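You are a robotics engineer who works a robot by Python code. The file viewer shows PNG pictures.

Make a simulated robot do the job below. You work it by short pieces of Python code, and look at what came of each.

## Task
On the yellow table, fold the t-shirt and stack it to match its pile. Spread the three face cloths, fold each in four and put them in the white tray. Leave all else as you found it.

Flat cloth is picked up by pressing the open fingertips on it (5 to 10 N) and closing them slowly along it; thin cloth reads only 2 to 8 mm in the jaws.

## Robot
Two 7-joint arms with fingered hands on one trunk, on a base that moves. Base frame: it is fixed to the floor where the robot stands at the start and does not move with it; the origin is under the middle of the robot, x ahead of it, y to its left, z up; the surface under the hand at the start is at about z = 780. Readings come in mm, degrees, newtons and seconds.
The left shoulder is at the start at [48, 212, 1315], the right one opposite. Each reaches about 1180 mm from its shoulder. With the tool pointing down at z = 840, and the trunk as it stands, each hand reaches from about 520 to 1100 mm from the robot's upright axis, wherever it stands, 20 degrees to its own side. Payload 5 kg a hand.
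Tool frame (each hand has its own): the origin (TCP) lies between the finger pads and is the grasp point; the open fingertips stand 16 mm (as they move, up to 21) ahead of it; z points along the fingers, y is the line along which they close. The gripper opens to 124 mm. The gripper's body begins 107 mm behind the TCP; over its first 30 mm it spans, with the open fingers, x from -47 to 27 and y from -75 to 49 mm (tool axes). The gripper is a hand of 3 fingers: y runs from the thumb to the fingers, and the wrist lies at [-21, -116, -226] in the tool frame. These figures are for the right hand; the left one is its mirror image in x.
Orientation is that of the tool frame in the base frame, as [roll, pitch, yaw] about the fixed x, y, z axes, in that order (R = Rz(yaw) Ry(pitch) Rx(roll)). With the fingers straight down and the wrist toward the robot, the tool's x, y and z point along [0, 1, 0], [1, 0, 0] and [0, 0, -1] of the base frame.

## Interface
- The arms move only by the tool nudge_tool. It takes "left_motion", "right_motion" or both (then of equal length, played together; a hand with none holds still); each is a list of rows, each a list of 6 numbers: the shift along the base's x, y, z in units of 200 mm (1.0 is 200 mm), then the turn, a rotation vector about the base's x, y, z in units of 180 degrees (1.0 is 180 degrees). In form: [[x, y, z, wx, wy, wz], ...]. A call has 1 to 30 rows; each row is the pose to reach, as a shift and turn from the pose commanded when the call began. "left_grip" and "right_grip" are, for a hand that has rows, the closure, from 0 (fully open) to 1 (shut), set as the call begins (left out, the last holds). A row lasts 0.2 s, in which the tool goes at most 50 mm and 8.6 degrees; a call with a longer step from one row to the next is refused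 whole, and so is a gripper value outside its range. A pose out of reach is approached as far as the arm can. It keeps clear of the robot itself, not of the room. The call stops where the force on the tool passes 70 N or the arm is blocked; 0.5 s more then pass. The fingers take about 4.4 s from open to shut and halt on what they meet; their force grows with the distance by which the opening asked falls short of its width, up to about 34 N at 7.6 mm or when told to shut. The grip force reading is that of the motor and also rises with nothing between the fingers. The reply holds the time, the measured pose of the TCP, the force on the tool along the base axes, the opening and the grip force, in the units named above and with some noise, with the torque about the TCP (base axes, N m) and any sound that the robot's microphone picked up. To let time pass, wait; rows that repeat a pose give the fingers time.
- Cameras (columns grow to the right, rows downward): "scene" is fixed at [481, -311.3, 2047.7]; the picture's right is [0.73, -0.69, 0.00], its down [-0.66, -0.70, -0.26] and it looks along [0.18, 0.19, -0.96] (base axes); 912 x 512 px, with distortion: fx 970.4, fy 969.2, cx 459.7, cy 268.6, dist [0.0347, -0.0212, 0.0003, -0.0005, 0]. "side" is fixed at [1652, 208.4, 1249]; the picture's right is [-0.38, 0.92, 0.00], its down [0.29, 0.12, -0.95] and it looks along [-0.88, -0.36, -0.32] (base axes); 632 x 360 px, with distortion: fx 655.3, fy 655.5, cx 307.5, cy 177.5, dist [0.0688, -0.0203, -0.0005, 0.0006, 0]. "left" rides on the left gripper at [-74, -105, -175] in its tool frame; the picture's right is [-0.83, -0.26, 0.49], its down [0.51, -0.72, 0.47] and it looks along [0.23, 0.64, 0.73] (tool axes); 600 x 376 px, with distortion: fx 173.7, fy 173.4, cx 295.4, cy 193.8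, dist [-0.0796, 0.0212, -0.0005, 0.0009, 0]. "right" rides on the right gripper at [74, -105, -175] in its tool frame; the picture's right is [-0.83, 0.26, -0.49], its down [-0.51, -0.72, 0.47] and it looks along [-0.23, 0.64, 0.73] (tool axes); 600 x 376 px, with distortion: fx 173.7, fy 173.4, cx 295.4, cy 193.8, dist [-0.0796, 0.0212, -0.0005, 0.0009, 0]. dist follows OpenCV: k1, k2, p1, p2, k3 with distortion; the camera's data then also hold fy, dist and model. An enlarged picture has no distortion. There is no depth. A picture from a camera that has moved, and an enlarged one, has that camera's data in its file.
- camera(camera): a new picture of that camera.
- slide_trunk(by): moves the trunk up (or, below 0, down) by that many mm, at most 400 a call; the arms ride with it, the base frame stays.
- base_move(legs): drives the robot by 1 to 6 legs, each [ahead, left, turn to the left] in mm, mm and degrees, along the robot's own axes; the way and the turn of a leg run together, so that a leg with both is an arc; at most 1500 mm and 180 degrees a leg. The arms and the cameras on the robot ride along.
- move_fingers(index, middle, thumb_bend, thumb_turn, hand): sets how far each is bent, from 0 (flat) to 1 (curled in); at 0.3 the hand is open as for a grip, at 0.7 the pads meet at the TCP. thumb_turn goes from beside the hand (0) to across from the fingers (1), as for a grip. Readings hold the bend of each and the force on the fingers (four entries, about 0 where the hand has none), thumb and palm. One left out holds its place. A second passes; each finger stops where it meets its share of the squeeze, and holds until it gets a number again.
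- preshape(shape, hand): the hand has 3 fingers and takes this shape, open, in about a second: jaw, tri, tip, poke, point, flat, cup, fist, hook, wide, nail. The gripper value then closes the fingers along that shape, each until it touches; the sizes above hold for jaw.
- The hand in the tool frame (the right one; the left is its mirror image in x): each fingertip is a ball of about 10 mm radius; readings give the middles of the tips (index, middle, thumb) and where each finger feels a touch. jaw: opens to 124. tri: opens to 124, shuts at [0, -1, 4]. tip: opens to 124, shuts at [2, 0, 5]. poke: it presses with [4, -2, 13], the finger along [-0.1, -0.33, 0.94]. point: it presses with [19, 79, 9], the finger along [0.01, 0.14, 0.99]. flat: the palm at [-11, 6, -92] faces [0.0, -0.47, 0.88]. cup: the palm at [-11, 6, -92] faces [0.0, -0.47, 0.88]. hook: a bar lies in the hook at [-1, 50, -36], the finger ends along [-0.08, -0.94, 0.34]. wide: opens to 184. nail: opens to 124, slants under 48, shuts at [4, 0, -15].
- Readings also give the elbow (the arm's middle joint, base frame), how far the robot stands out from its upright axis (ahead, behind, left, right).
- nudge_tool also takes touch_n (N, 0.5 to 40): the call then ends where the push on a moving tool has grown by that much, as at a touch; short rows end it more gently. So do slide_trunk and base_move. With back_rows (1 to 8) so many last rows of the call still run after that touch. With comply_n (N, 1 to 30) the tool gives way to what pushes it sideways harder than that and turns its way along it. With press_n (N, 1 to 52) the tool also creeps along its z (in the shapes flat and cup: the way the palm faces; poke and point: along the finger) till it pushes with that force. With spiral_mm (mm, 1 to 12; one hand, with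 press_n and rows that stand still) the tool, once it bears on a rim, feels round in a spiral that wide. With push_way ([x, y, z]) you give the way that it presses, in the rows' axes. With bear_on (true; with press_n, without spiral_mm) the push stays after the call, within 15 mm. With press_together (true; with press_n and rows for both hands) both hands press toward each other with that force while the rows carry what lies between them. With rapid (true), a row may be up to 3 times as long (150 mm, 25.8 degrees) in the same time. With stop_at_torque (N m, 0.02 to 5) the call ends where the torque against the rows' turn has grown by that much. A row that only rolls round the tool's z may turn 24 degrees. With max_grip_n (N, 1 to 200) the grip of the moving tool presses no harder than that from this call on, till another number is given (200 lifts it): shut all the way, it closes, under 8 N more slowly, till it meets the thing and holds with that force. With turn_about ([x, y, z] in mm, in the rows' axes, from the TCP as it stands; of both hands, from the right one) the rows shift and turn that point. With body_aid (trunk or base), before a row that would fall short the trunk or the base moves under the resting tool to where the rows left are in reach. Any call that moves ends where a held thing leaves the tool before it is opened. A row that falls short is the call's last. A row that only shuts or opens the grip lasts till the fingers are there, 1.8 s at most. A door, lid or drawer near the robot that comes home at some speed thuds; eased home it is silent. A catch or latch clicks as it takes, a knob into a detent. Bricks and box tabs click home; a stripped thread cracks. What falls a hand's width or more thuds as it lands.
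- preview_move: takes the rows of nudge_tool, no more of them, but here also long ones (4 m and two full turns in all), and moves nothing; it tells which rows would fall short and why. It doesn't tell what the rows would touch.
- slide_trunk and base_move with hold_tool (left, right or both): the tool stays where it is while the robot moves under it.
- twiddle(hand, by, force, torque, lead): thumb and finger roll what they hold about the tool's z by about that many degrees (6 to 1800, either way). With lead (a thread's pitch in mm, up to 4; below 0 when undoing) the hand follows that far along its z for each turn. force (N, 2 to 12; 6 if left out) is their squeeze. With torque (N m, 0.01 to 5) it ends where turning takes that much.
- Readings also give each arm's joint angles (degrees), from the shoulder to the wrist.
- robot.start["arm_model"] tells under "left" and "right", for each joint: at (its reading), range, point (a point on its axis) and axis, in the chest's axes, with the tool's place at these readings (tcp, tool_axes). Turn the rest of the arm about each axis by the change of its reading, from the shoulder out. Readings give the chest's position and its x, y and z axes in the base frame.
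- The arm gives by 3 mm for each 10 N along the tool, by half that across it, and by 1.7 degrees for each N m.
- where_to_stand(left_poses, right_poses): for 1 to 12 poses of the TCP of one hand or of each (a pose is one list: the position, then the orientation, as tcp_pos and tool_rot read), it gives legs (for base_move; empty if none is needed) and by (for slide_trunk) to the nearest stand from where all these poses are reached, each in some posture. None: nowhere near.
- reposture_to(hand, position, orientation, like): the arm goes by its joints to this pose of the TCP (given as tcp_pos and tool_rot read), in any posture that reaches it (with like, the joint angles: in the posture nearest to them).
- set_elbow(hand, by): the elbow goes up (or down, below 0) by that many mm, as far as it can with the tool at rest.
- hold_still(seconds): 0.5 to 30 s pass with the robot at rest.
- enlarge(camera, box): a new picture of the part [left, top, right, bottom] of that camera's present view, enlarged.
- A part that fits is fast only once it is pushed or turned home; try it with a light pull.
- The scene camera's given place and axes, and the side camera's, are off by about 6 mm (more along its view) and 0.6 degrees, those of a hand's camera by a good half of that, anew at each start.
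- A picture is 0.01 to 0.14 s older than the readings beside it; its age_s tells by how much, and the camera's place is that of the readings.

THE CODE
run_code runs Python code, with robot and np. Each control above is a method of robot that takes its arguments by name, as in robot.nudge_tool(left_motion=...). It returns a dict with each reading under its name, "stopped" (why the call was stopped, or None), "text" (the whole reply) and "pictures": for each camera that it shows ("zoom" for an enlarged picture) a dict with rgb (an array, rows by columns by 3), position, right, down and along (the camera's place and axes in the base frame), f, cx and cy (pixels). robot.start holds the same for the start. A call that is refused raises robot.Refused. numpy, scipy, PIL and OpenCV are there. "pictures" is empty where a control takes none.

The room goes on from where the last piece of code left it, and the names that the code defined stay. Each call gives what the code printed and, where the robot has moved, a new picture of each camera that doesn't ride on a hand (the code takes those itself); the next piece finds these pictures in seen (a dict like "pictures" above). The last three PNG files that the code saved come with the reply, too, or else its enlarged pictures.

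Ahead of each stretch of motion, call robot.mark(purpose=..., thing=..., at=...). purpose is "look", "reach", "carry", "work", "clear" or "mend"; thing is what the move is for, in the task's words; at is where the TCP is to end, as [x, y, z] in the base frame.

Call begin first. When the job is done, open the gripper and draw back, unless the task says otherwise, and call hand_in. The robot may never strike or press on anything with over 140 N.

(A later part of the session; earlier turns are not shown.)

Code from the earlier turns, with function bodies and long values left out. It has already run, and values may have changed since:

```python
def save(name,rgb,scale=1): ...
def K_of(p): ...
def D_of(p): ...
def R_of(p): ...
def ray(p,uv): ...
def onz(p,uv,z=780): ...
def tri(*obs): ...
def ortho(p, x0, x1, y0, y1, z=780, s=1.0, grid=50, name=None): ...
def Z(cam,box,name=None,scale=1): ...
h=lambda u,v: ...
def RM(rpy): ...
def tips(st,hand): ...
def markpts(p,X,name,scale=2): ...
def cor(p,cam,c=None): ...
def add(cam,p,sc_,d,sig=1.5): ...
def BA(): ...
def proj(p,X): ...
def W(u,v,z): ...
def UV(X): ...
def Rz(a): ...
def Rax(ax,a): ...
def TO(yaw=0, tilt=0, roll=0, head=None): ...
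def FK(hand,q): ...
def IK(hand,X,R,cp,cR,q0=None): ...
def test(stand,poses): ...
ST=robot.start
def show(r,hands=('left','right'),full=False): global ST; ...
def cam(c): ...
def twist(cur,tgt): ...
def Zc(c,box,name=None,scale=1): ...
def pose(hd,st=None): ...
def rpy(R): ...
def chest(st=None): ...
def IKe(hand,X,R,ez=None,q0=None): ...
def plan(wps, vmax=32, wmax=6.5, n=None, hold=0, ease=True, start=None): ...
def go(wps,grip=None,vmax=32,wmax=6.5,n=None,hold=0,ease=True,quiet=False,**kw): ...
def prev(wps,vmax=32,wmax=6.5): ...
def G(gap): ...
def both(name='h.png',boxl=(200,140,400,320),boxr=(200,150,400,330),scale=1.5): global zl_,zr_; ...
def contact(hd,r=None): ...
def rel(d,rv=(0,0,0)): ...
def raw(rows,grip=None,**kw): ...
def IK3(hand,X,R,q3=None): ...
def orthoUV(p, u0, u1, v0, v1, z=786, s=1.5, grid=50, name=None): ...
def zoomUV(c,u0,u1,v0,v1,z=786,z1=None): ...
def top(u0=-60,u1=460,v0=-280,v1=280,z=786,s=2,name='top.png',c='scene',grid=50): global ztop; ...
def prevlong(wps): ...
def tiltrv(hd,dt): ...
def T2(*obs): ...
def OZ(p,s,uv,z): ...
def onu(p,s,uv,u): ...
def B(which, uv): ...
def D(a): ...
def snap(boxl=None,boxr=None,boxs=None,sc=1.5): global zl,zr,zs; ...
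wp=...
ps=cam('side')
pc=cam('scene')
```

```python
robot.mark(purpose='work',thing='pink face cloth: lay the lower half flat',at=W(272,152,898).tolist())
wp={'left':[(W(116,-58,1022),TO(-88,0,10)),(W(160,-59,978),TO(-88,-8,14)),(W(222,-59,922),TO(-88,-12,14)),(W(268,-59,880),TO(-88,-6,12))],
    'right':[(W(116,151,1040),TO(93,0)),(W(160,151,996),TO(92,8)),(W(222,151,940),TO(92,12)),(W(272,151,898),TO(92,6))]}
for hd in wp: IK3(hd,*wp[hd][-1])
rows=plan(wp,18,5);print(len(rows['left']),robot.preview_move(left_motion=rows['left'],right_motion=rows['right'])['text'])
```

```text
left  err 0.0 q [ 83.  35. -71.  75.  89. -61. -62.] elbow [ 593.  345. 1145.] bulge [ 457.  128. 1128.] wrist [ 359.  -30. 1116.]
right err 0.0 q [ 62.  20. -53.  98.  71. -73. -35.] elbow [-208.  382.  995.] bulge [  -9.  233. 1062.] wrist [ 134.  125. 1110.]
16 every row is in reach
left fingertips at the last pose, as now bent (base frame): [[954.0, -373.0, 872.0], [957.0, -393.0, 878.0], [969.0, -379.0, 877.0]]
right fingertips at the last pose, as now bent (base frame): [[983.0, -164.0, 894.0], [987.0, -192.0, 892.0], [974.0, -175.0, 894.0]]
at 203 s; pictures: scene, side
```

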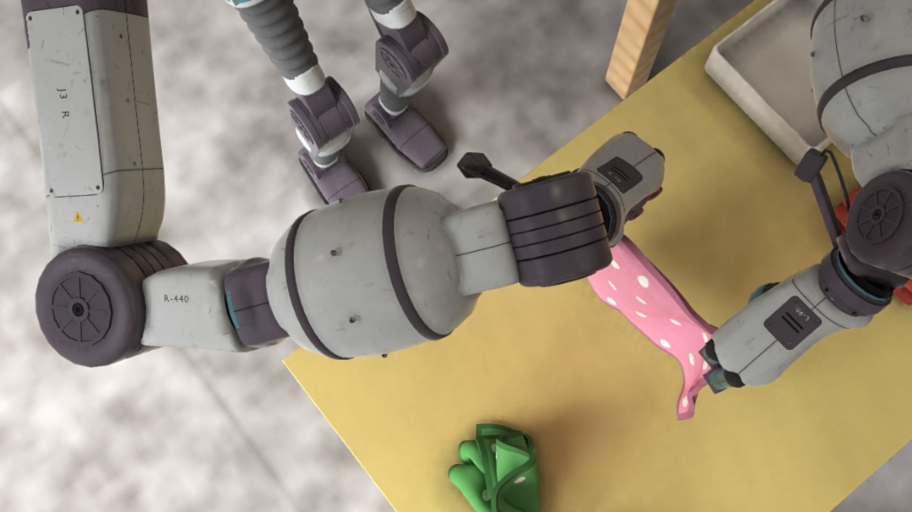

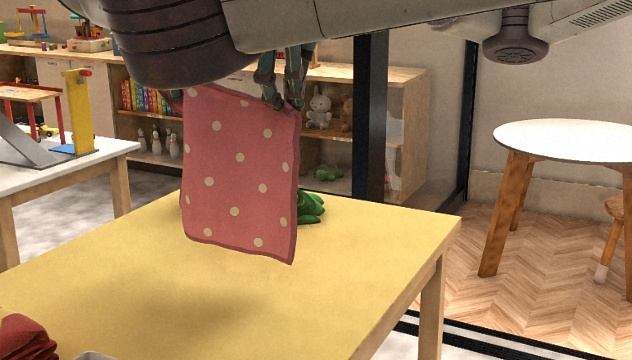

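```python
wp={'left':[(W(118,-58,1022),TO(-88,0,10)),(W(164,-59,978),TO(-88,2,14)),(W(226,-59,922),TO(-88,2,14)),(W(270,-59,882),TO(-88,-2,12))],
    'right':[(W(118,151,1040),TO(93,0)),(W(164,151,996),TO(92,-2)),(W(226,151,940),TO(92,-2)),(W(274,151,900),TO(92,2))]}
r=go(wp,vmax=18,wmax=5,hold=1)
both(boxl=(200,110,480,330),boxr=(130,190,390,376))
top(20,380,-160,240,786,2)
```

```text
t 206.9 stopped: None | base [893.0, 454.6, -94.4]
  left uvz [270.3 -59.2 882.1] rot [-178.1, -11.9, -93.0] F [-0.8, 0.0, -0.3] gap 0.0 gF 33.9 ff [0.0, 0.0, 0.0, 0.1, 0.0, 0.0] elb [1330.0, -4.0, 1151.9] q [84.0, 36.1, -72.8, 74.4, 95.0, -57.8, -64.6]
  right uvz [274.2 150.1 899.8] rot [178.1, -0.2, 86.9] F [-0.1, 0.0, 0.0] gap 0.0 gF 33.9 ff [0.0, 0.1, 0.0, 0.0, 0.0, 0.0] elb [505.9, 65.8, 1044.0] q [70.6, 22.0, -62.8, 97.2, 74.4, -68.6, -30.3]
at 207 s; pictures: scene, side, h.png, top.png
```

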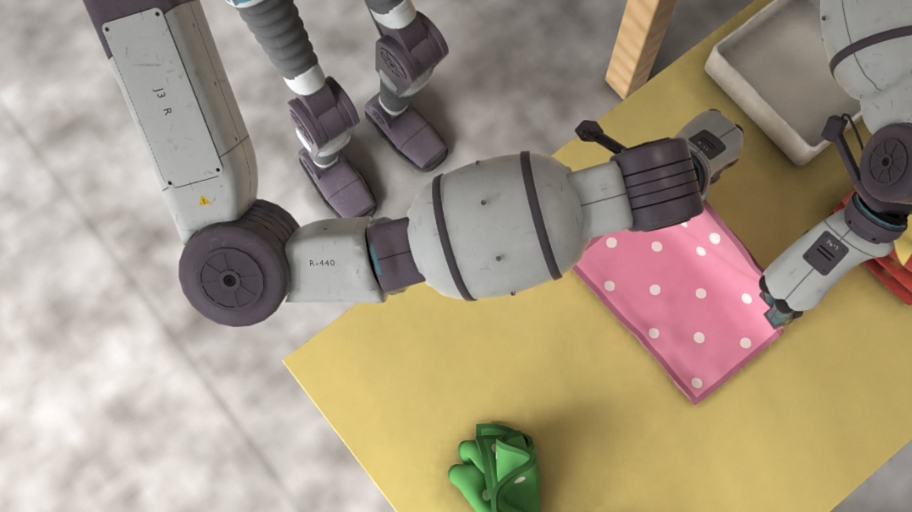

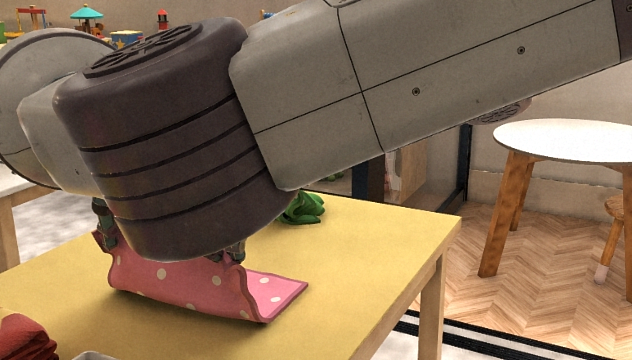

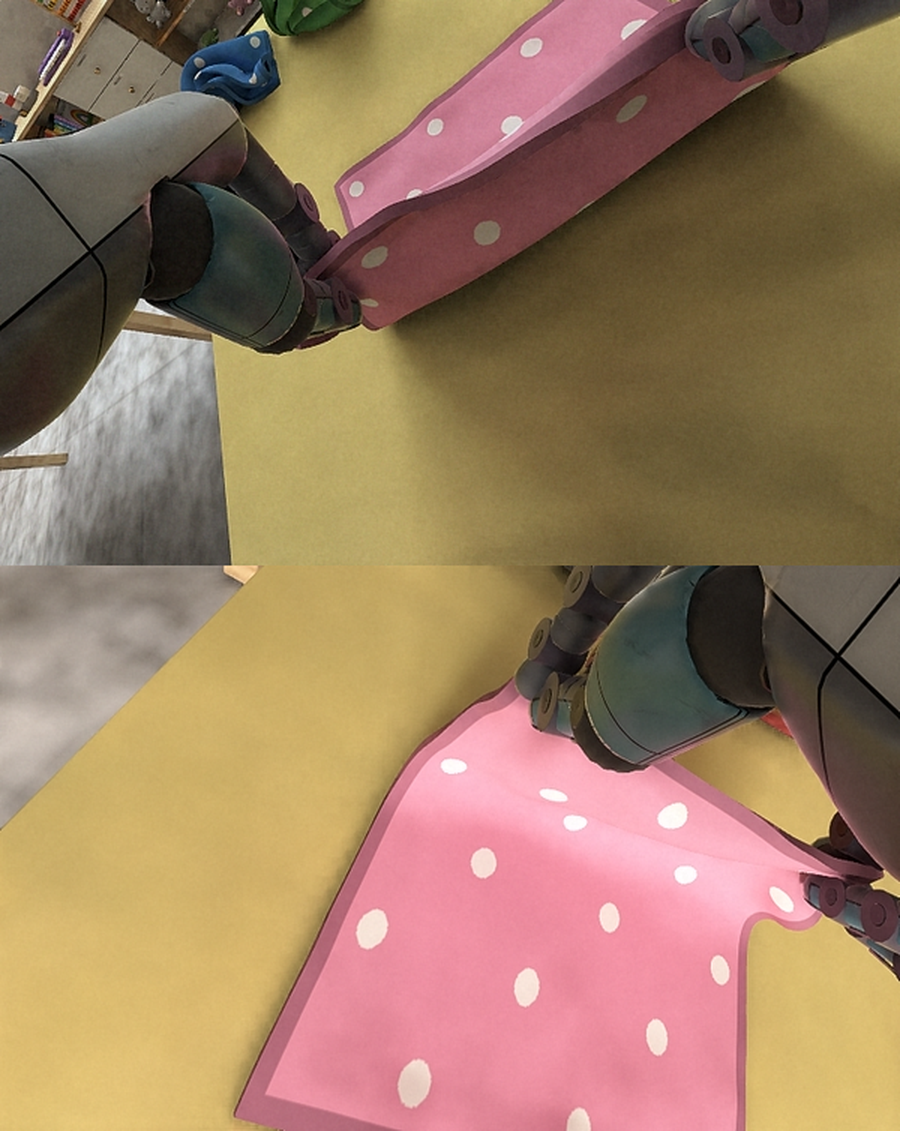

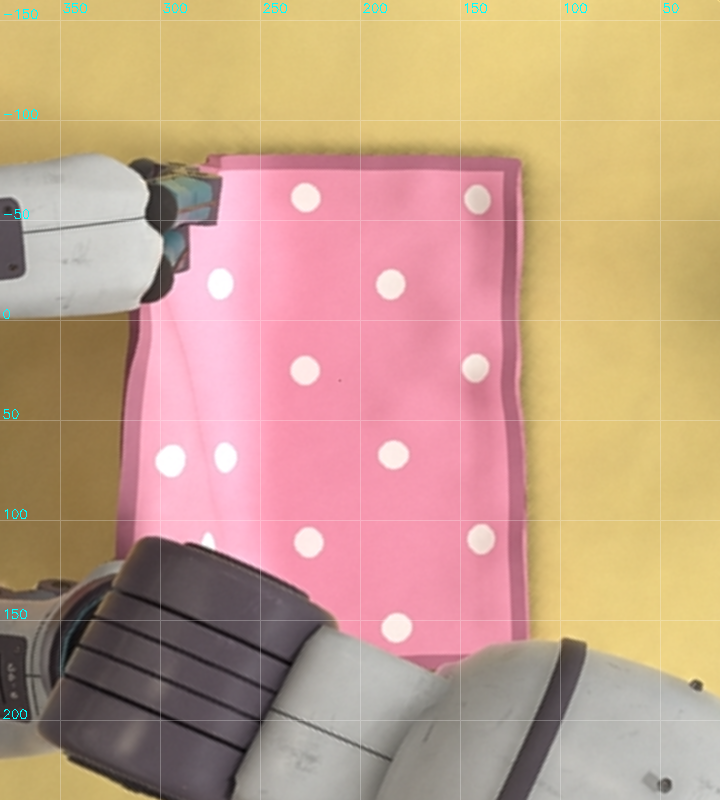

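```python
robot.mark(purpose='work',thing='pink face cloth: first fold',at=W(146,153,816).tolist())
wp={'left':[(W(235,-59,877),TO(-89,-12,12)),(W(192,-59,850),TO(-90,-24,10)),(W(166,-59,827),TO(-90,-32,10)),(W(153,-59,815),TO(-90,-35,10))],
    'right':[(W(235,152,892),TO(91,12)),(W(190,153,861),TO(90,24)),(W(161,153,831),TO(90,32)),(W(146,153,816),TO(90,35))]}
r=go(wp,vmax=16,wmax=5,hold=1)
both(boxl=(240,130,460,320),boxr=(170,170,400,360))
ps=cam('side');zs=Zc('side',(90,200,350,345),'zs.png',1.8)
top(20,380,-160,240,790,2)
```

```text
t 210.4 stopped: None | base [893.0, 454.6, -94.4]
  left uvz [153.2 -58.8 815.6] rot [-144.5, -8.3, -100.9] F [-0.1, 0.6, -0.2] gap 0.0 gF 34.7 ff [0.1, 0.0, 0.0, 0.0, 0.0, 0.0] elb [1139.0, -69.1, 1168.0] q [91.4, 12.6, -90.4, 60.8, 71.7, -70.8, -45.6]
  right uvz [146.6 154.  816.2] rot [145.0, 0.4, 85.2] F [-0.3, -0.6, 0.2] gap 0.0 gF 33.6 ff [0.0, 0.0, 0.0, 0.1, 0.0, 0.2] elb [426.0, 230.9, 956.1] q [45.7, 33.2, -42.5, 91.3, 109.2, -56.5, -77.1]
at 210 s; pictures: scene, side, h.png, zs.png, top.png
```

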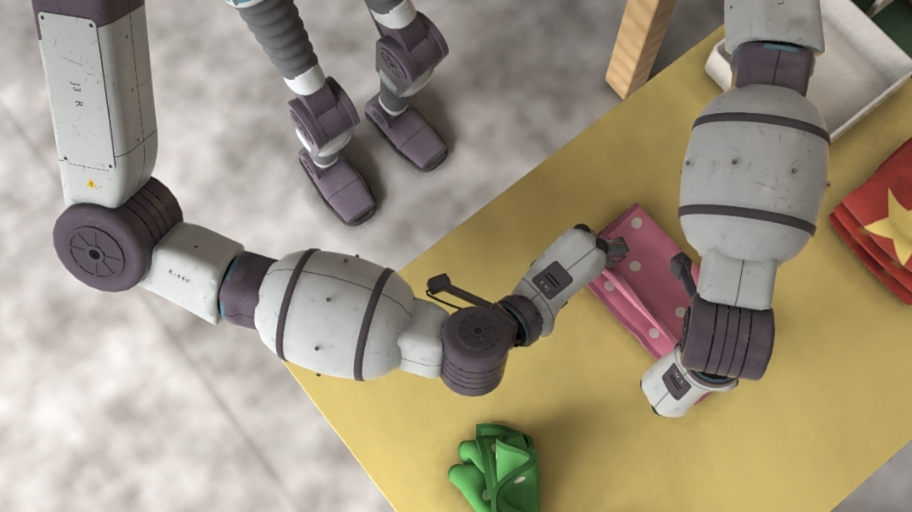

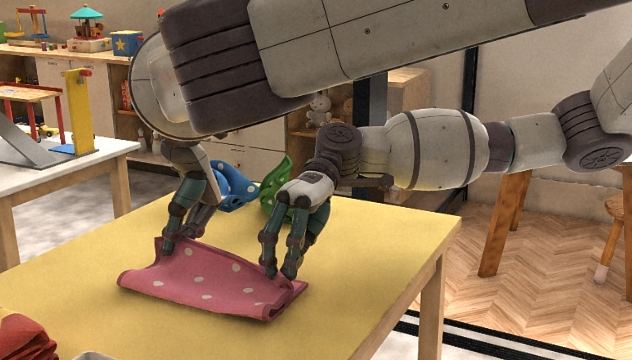

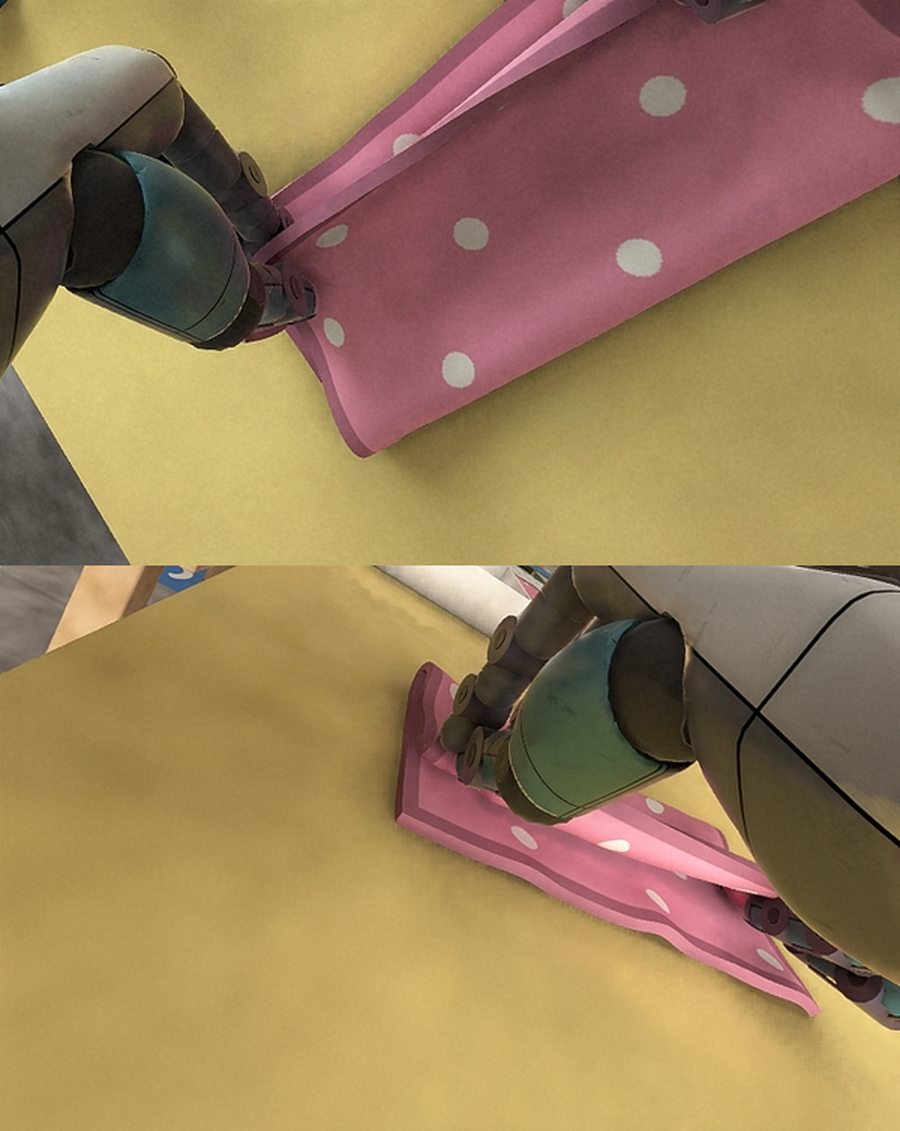

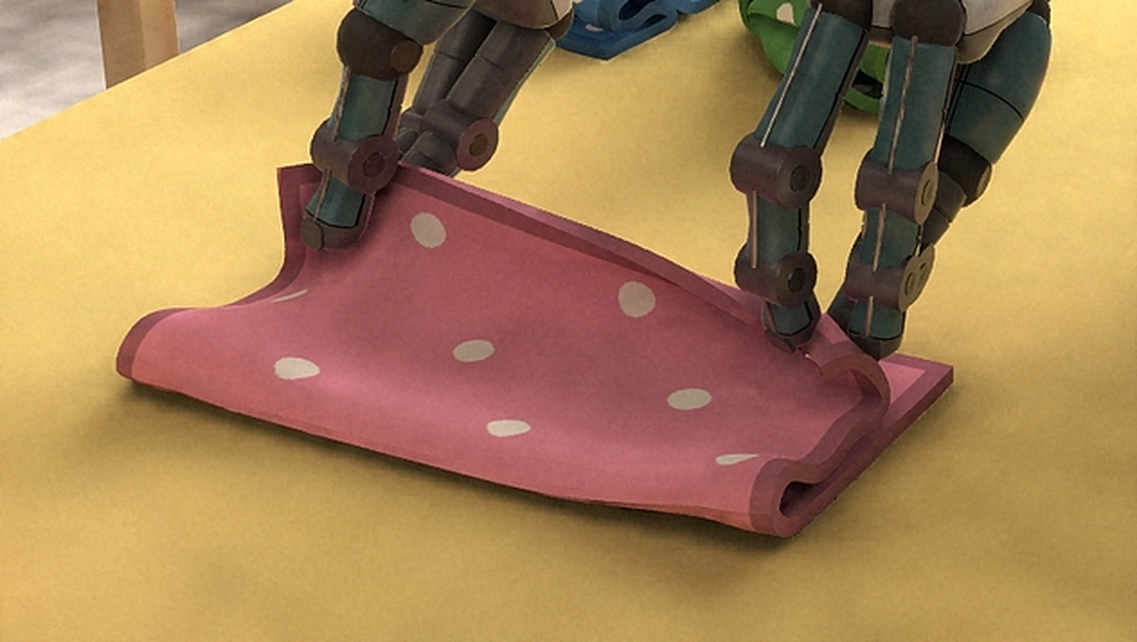

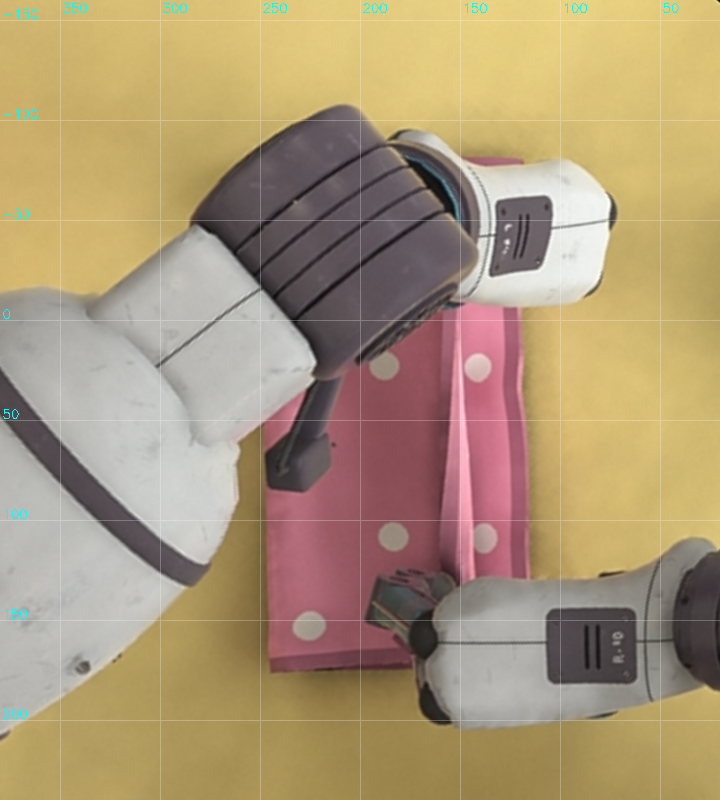

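```python
robot.mark(purpose='clear',thing='pink face cloth',at=W(140,154,822).tolist())
r=go({'left':[(W(151,-59,818),TO(-90,-33,10))],'right':[(W(146,154,819),TO(90,33))]},grip={'left':G(36),'right':G(44)},n=7)
both(boxl=(240,130,460,320),boxr=(170,170,400,360))
zs=Zc('side',(90,200,350,345),'zs.png',1.8)
for hd in ('left','right'): print([UV(t).round(0) for t in tips(ST,hd)])
```

```text
t 212.0 stopped: None | base [893.0, 454.6, -94.4]
  left uvz [150.5 -58.7 817.9] rot [-146.5, -8.3, -100.5] F [-0.2, -0.1, -0.3] gap 36.8 gF 0.0 ff [0.1, 0.0, 0.1, 0.0, 0.1, 0.1] elb [1144.8, -68.1, 1167.0] q [91.1, 13.2, -89.4, 61.2, 72.7, -70.1, -46.2]
  right uvz [145.3 153.2 819.1] rot [146.7, -0.2, 85.2] F [-0.3, -0.2, 1.4] gap 44.0 gF 0.0 ff [0.0, 0.1, 0.0, 0.0, 0.1, 0.0] elb [421.8, 225.9, 961.1] q [46.7, 33.7, -43.4, 92.0, 107.6, -56.4, -74.4]
[array([130., -51., 797.]), array([128., -74., 801.]), array([177., -59., 832.])]
[array([174., 162., 832.]), array([174., 137., 832.]), array([119., 153., 797.])]
at 212 s; pictures: scene, side, h.png, zs.png
```

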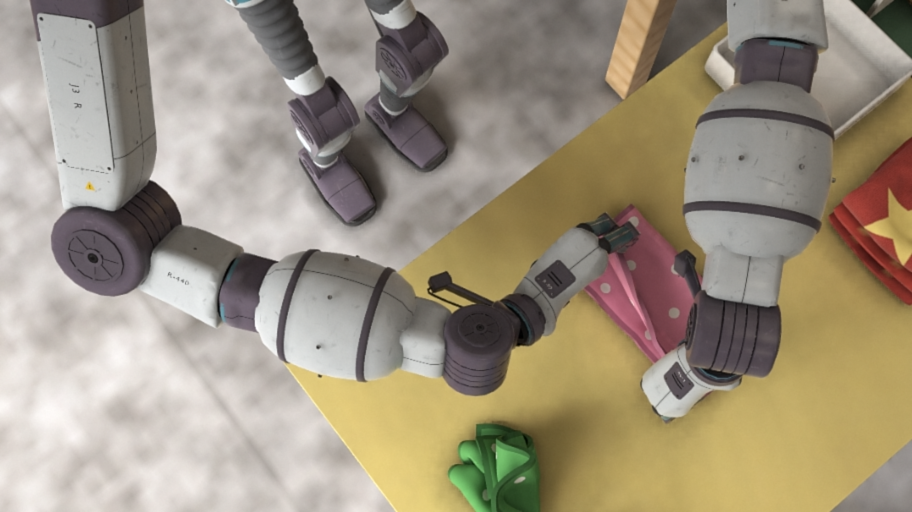

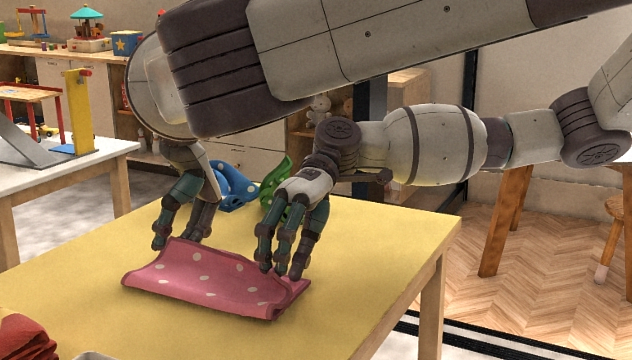

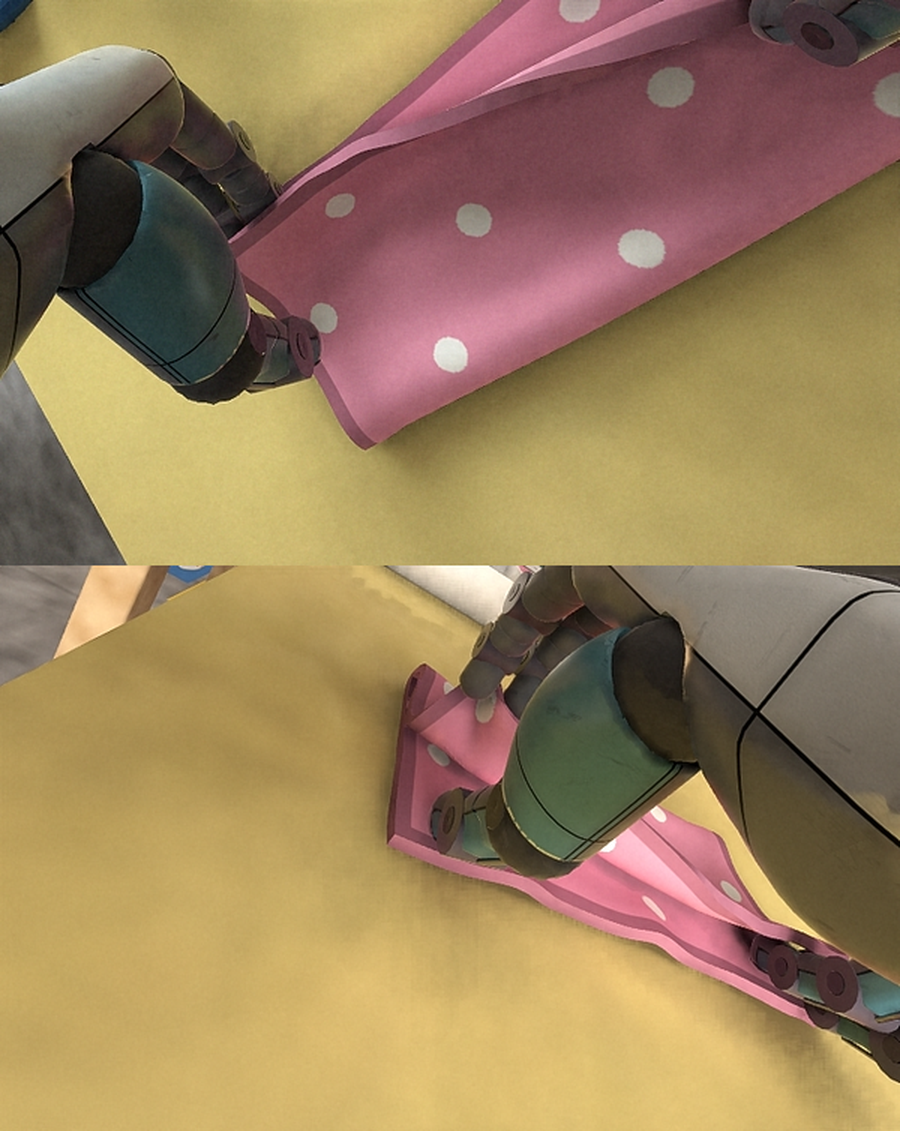

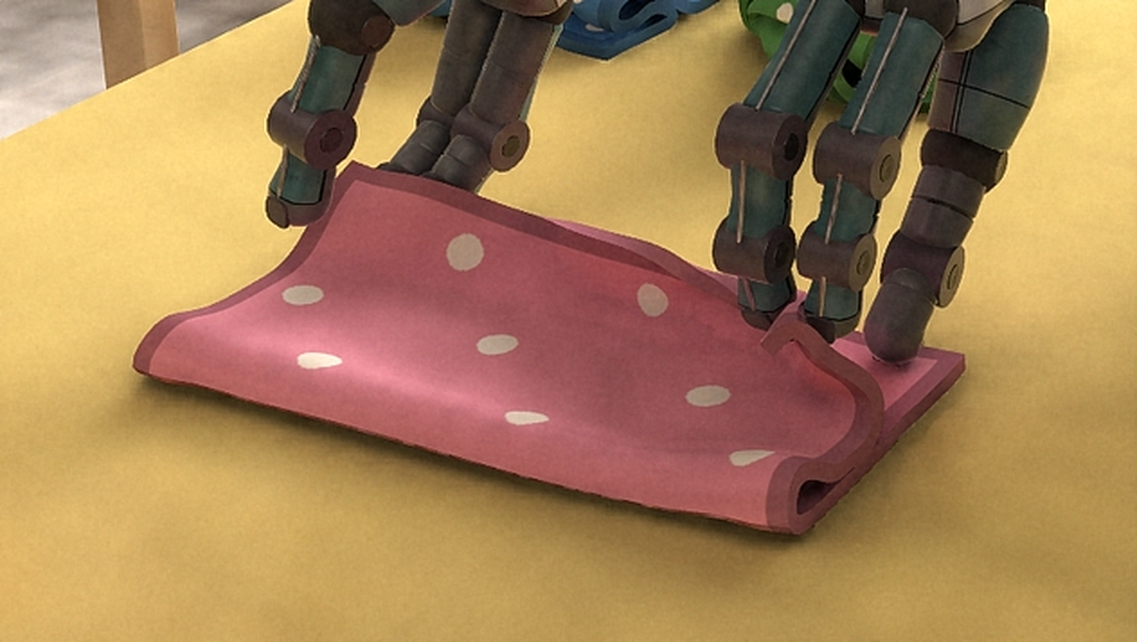

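```python
r=go({'left':[(W(140,-59,821),TO(-90,-28,8)),(W(108,-59,832),TO(-90,-10,0))],'right':[(W(143,154,829),TO(90,28)),(W(146,154,846),TO(90,16))]},vmax=14,wmax=5,hold=1)
both(boxl=(240,130,460,320),boxr=(170,170,400,360))
zs=Zc('side',(90,200,350,345),'zs.png',1.8)
for hd in ('left','right'): print([UV(t).round(0) for t in tips(ST,hd)])
```

```text
t 214.1 stopped: None | base [893.0, 454.6, -94.4]
  left uvz [108.2 -59.3 831.5] rot [-170.1, 0.3, -95.0] F [-0.3, -0.2, -0.1] gap 36.4 gF 0.0 ff [0.0, 0.0, 0.1, 0.0, 0.1, 0.1] elb [1149.9, -58.0, 1141.1] q [86.8, 13.7, -77.0, 54.1, 90.9, -67.2, -57.3]
  right uvz [145.4 154.6 845.4] rot [164.5, 0.0, 84.9] F [-0.1, -0.3, 0.1] gap 43.2 gF 0.0 ff [0.0, 0.0, 0.1, 0.0, 0.0, 0.1] elb [400.9, 177.0, 1010.9] q [57.2, 36.6, -53.3, 99.8, 89.5, -57.9, -51.3]
[array([ 81., -51., 822.]), array([ 82., -74., 822.]), array([138., -60., 834.])]
[array([177., 164., 849.]), array([178., 139., 849.]), array([115., 156., 832.])]
at 214 s; pictures: scene, side, h.png, zs.png
```

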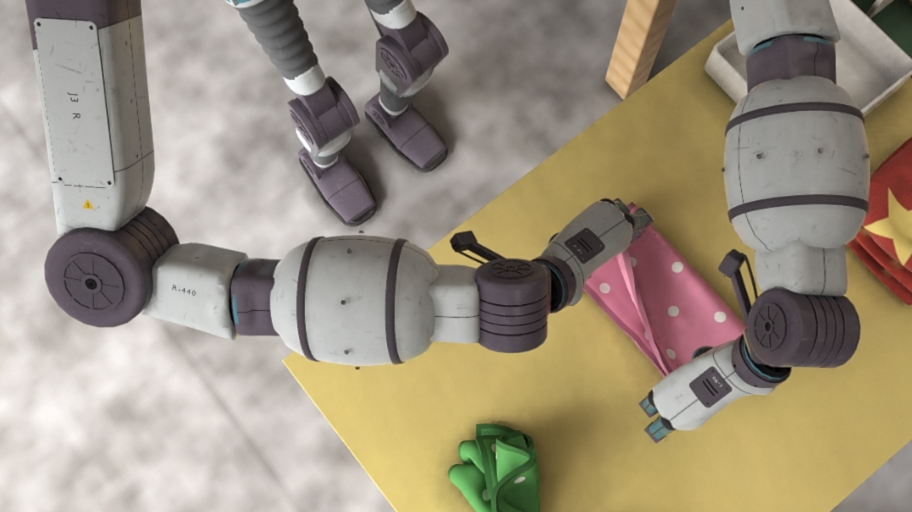

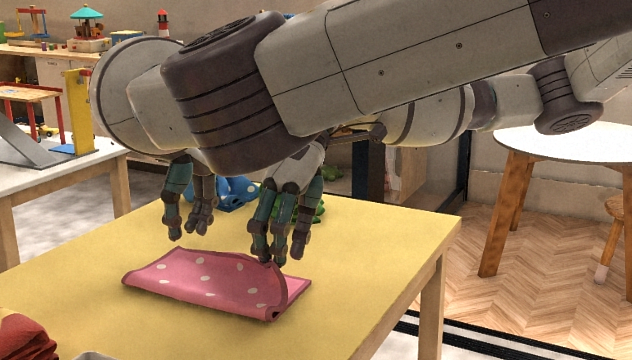

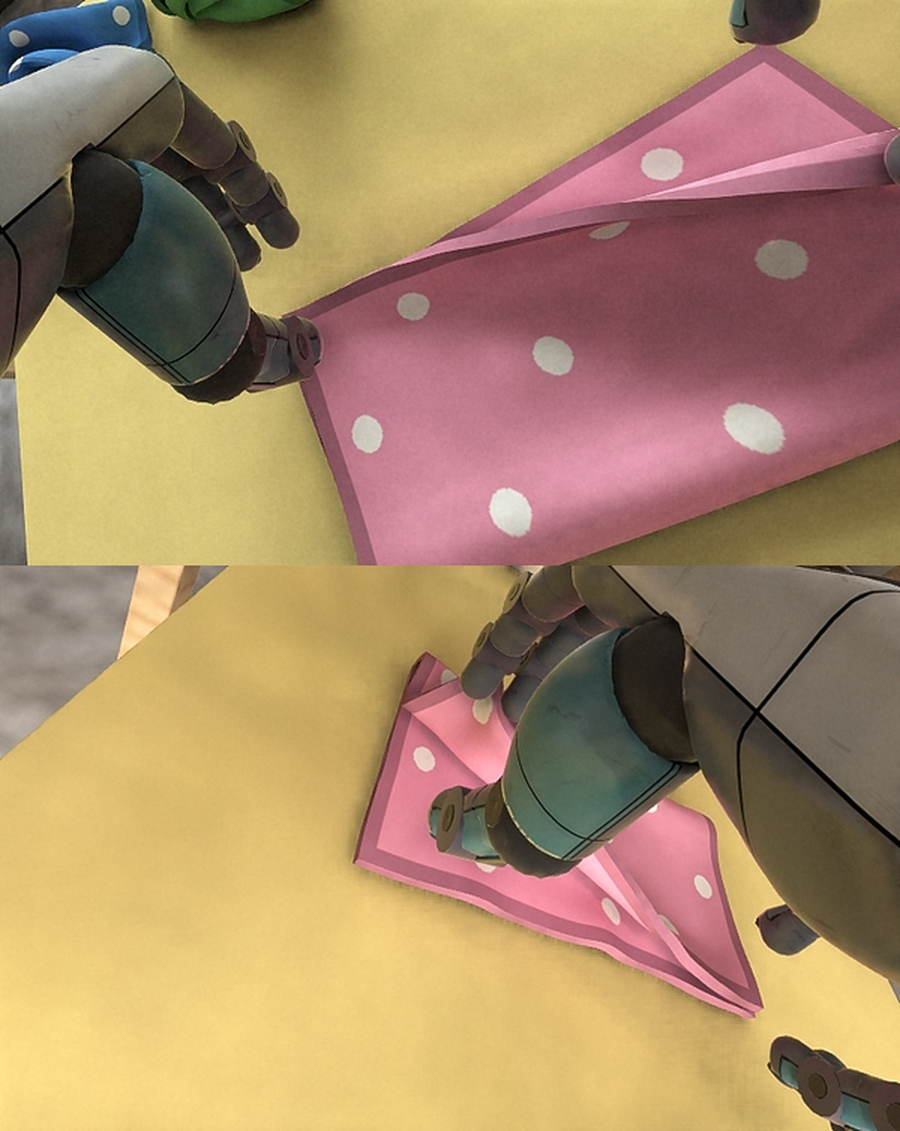

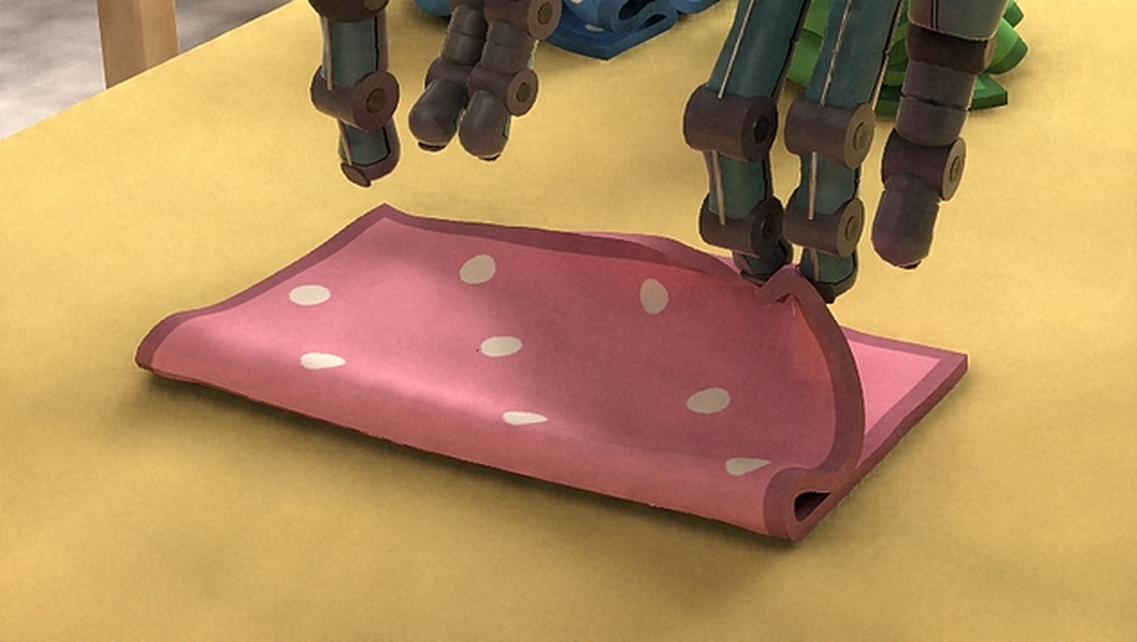

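```python
snap((400,130,520,230),(260,205,330,275),(240,235,310,305))
```

```text
at 214 s; pictures: zl.png, zr.png, zs.png
```

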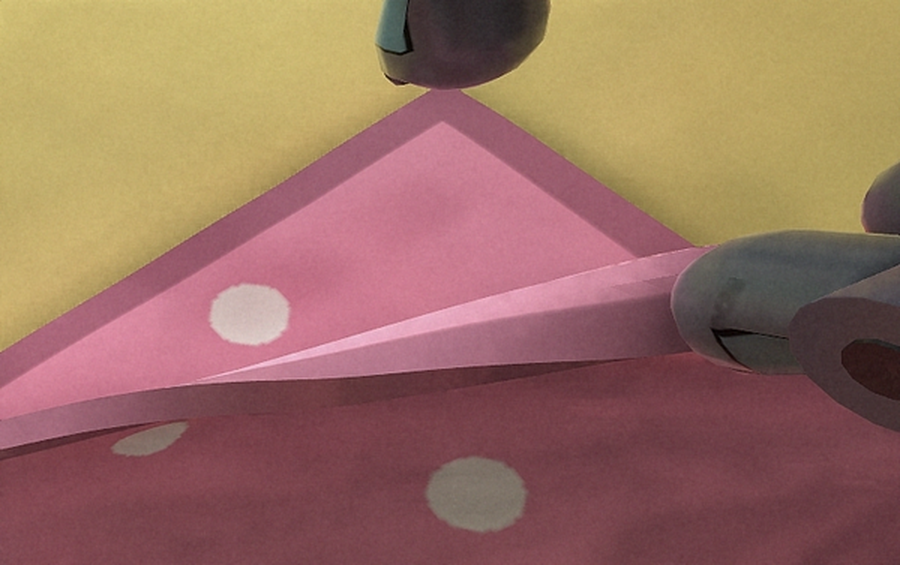

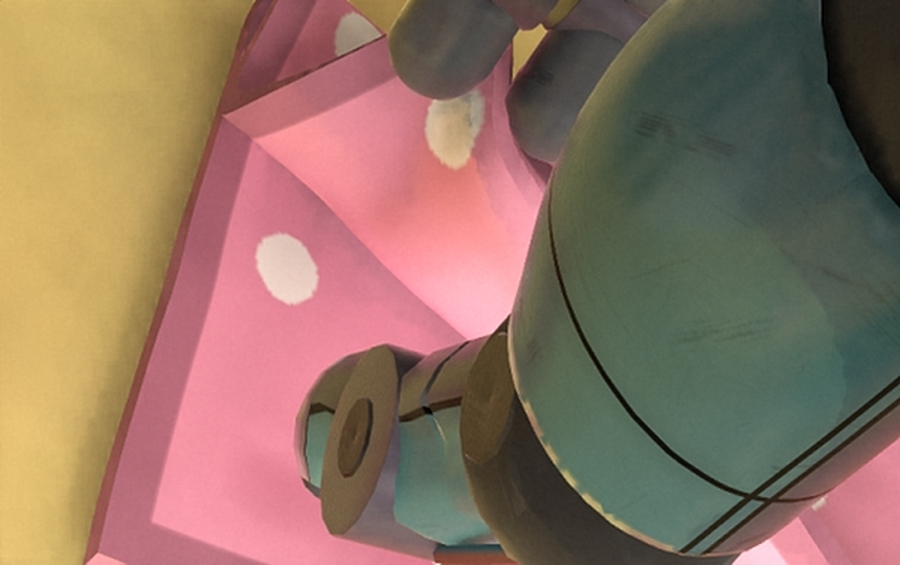

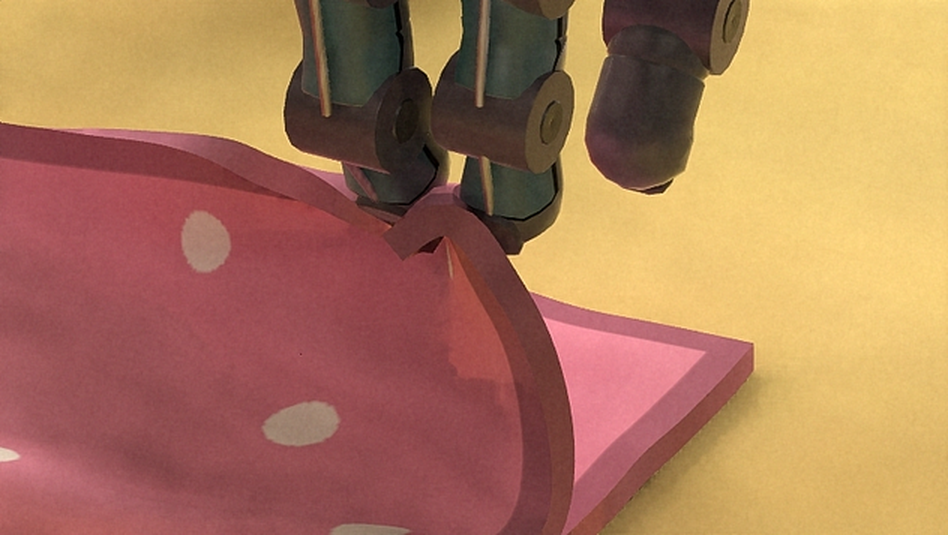

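```python
r=go({'right':[(W(140,154,866),TO(90,12)),(W(112,156,884),TO(88,6))]},vmax=14,wmax=5,hold=2)
both(boxl=(240,110,500,340),boxr=(170,190,400,376))
zs=Zc('side',(90,200,350,345),'zs.png',1.8)
```

```text
t 215.9 stopped: None | base [893.0, 454.6, -94.4]
  right uvz [113.1 156.1 883.6] rot [173.8, 0.0, 83.2] F [-0.2, -0.4, 0.1] gap 43.2 gF 0.0 ff [0.1, 0.1, 0.0, 0.1, 0.0, 0.0] elb [379.8, 161.1, 1046.0] q [62.5, 39.5, -55.0, 105.0, 83.3, -64.3, -40.0]
at 216 s; pictures: scene, side, h.png, zs.png
```

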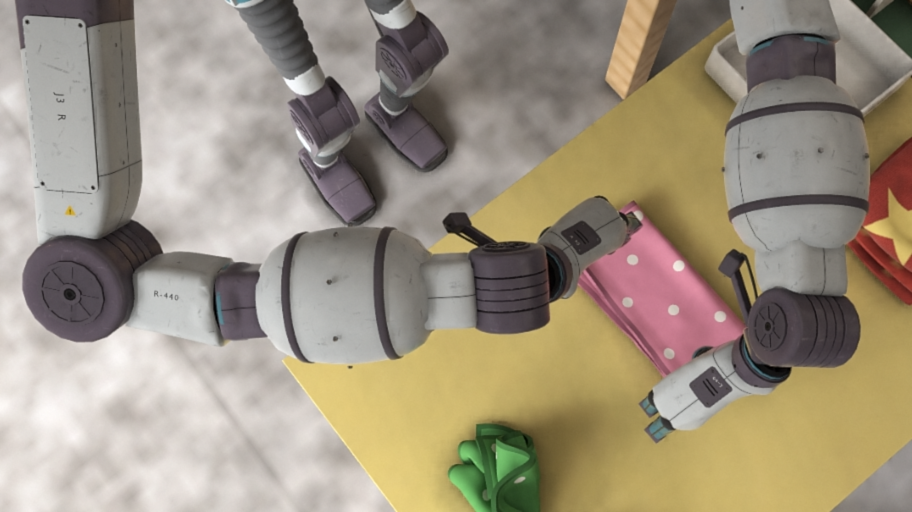

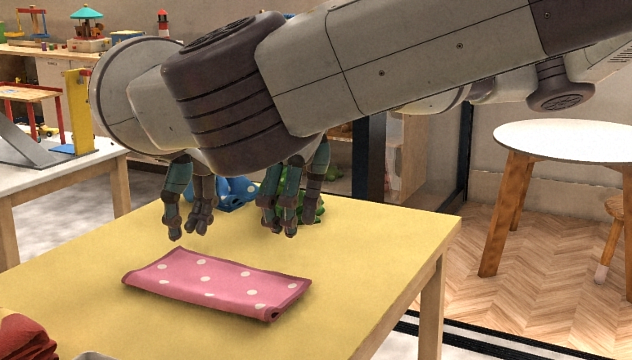

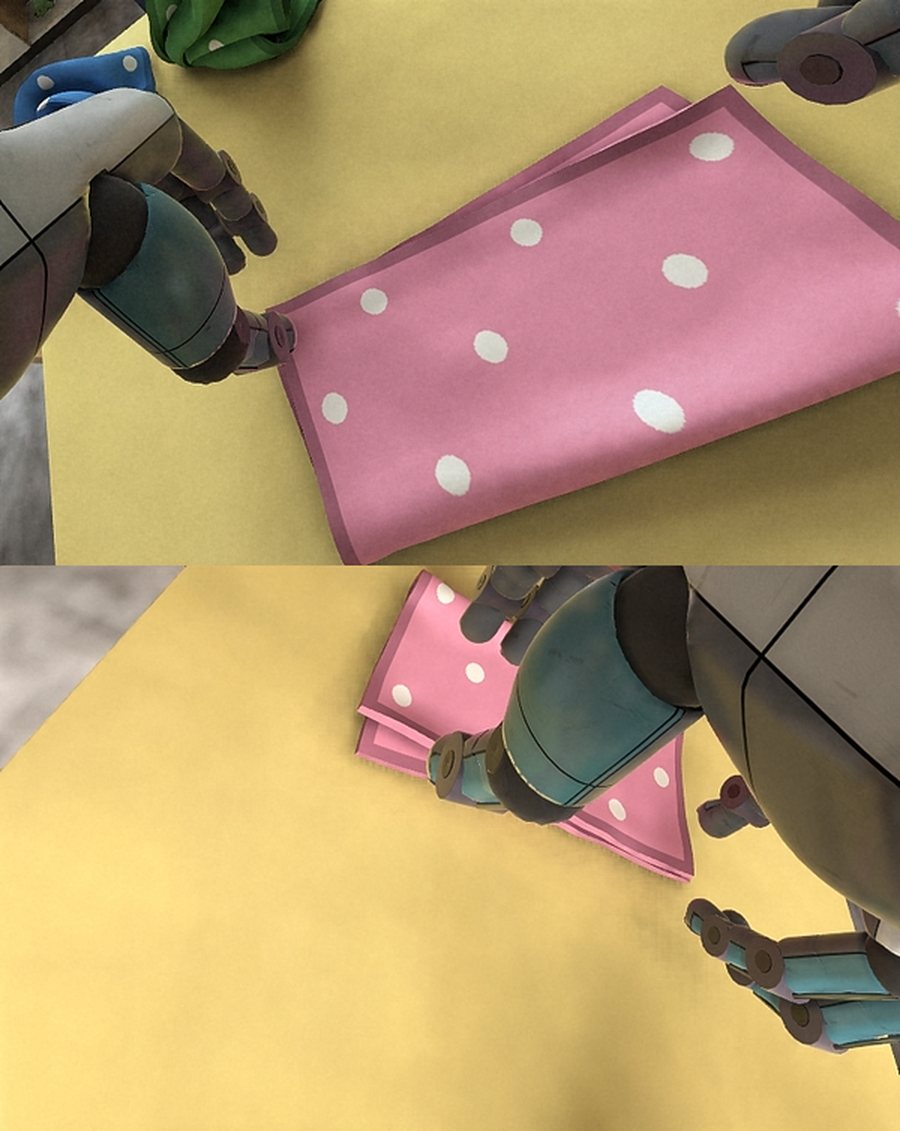

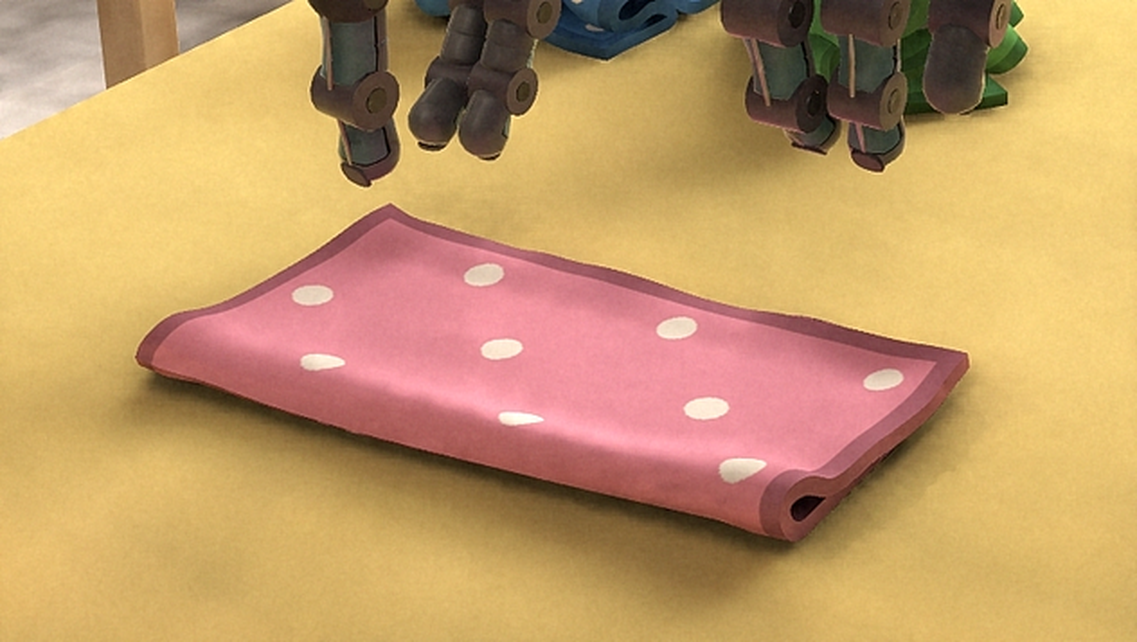

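```python
print('top near',T2(B('l',(733,86)),B('r',(359,709))))
print('low near',T2(B('l',(662,86)),B('r',(358,751))))
print('top far',T2(B('l',(266,310)),B('r',(693,876)),(zs,1.8,(390,205))))
print('fold near',T2(B('r',(424,570)),(zs,1.8,(780,475))), OZ(zs,1.8,(792,542),781))
print('fold far',OZ(zs,1.8,(143,368),783),OZ(*B('l',(350,563)),795))
print('far edge mid',OZ(*B('l',(300,430)),792),OZ(zs,1.8,(280,270),792))
top(20,380,-160,240,792,2)
```

```text
top near (array([128., 183., 798.]), [0.4, 0.4])
low near (array([109., 173., 789.]), [0.9, 0.9])
top far (array([116., -69., 800.]), [1.2, 0.5, 1.2])
fold near (array([238., 177., 807.]), [1.1, 1.1]) [232. 176. 781.]
fold far [235. -85. 783.] [242. -78. 795.]
far edge mid [183. -80. 792.] [166. -80. 792.]
at 216 s; pictures: top.png
```

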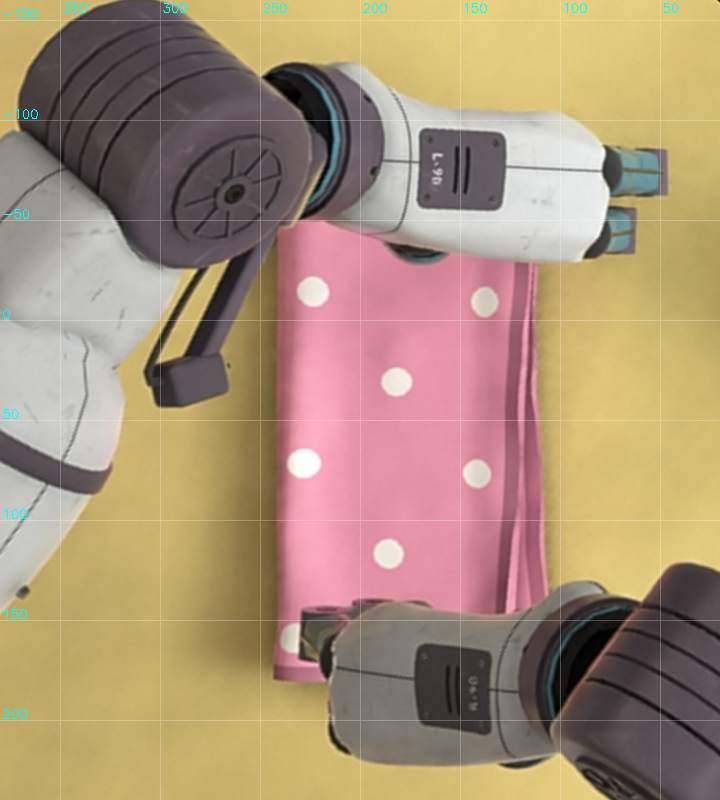

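```python
gl=zoomUV('left',-200,-60,-85,90,780,900);save('gl.png',gl['rgb'],1.6)
gs=zoomUV('side',-200,-60,-85,90,780,900);save('gs.png',gs['rgb'],1.6)
gc=Zc('scene',(420,410,580,512));save('gc.png',gc['rgb'],1.1)
```

```text
at 216 s; pictures: gl.png, gs.png, gc.png
```

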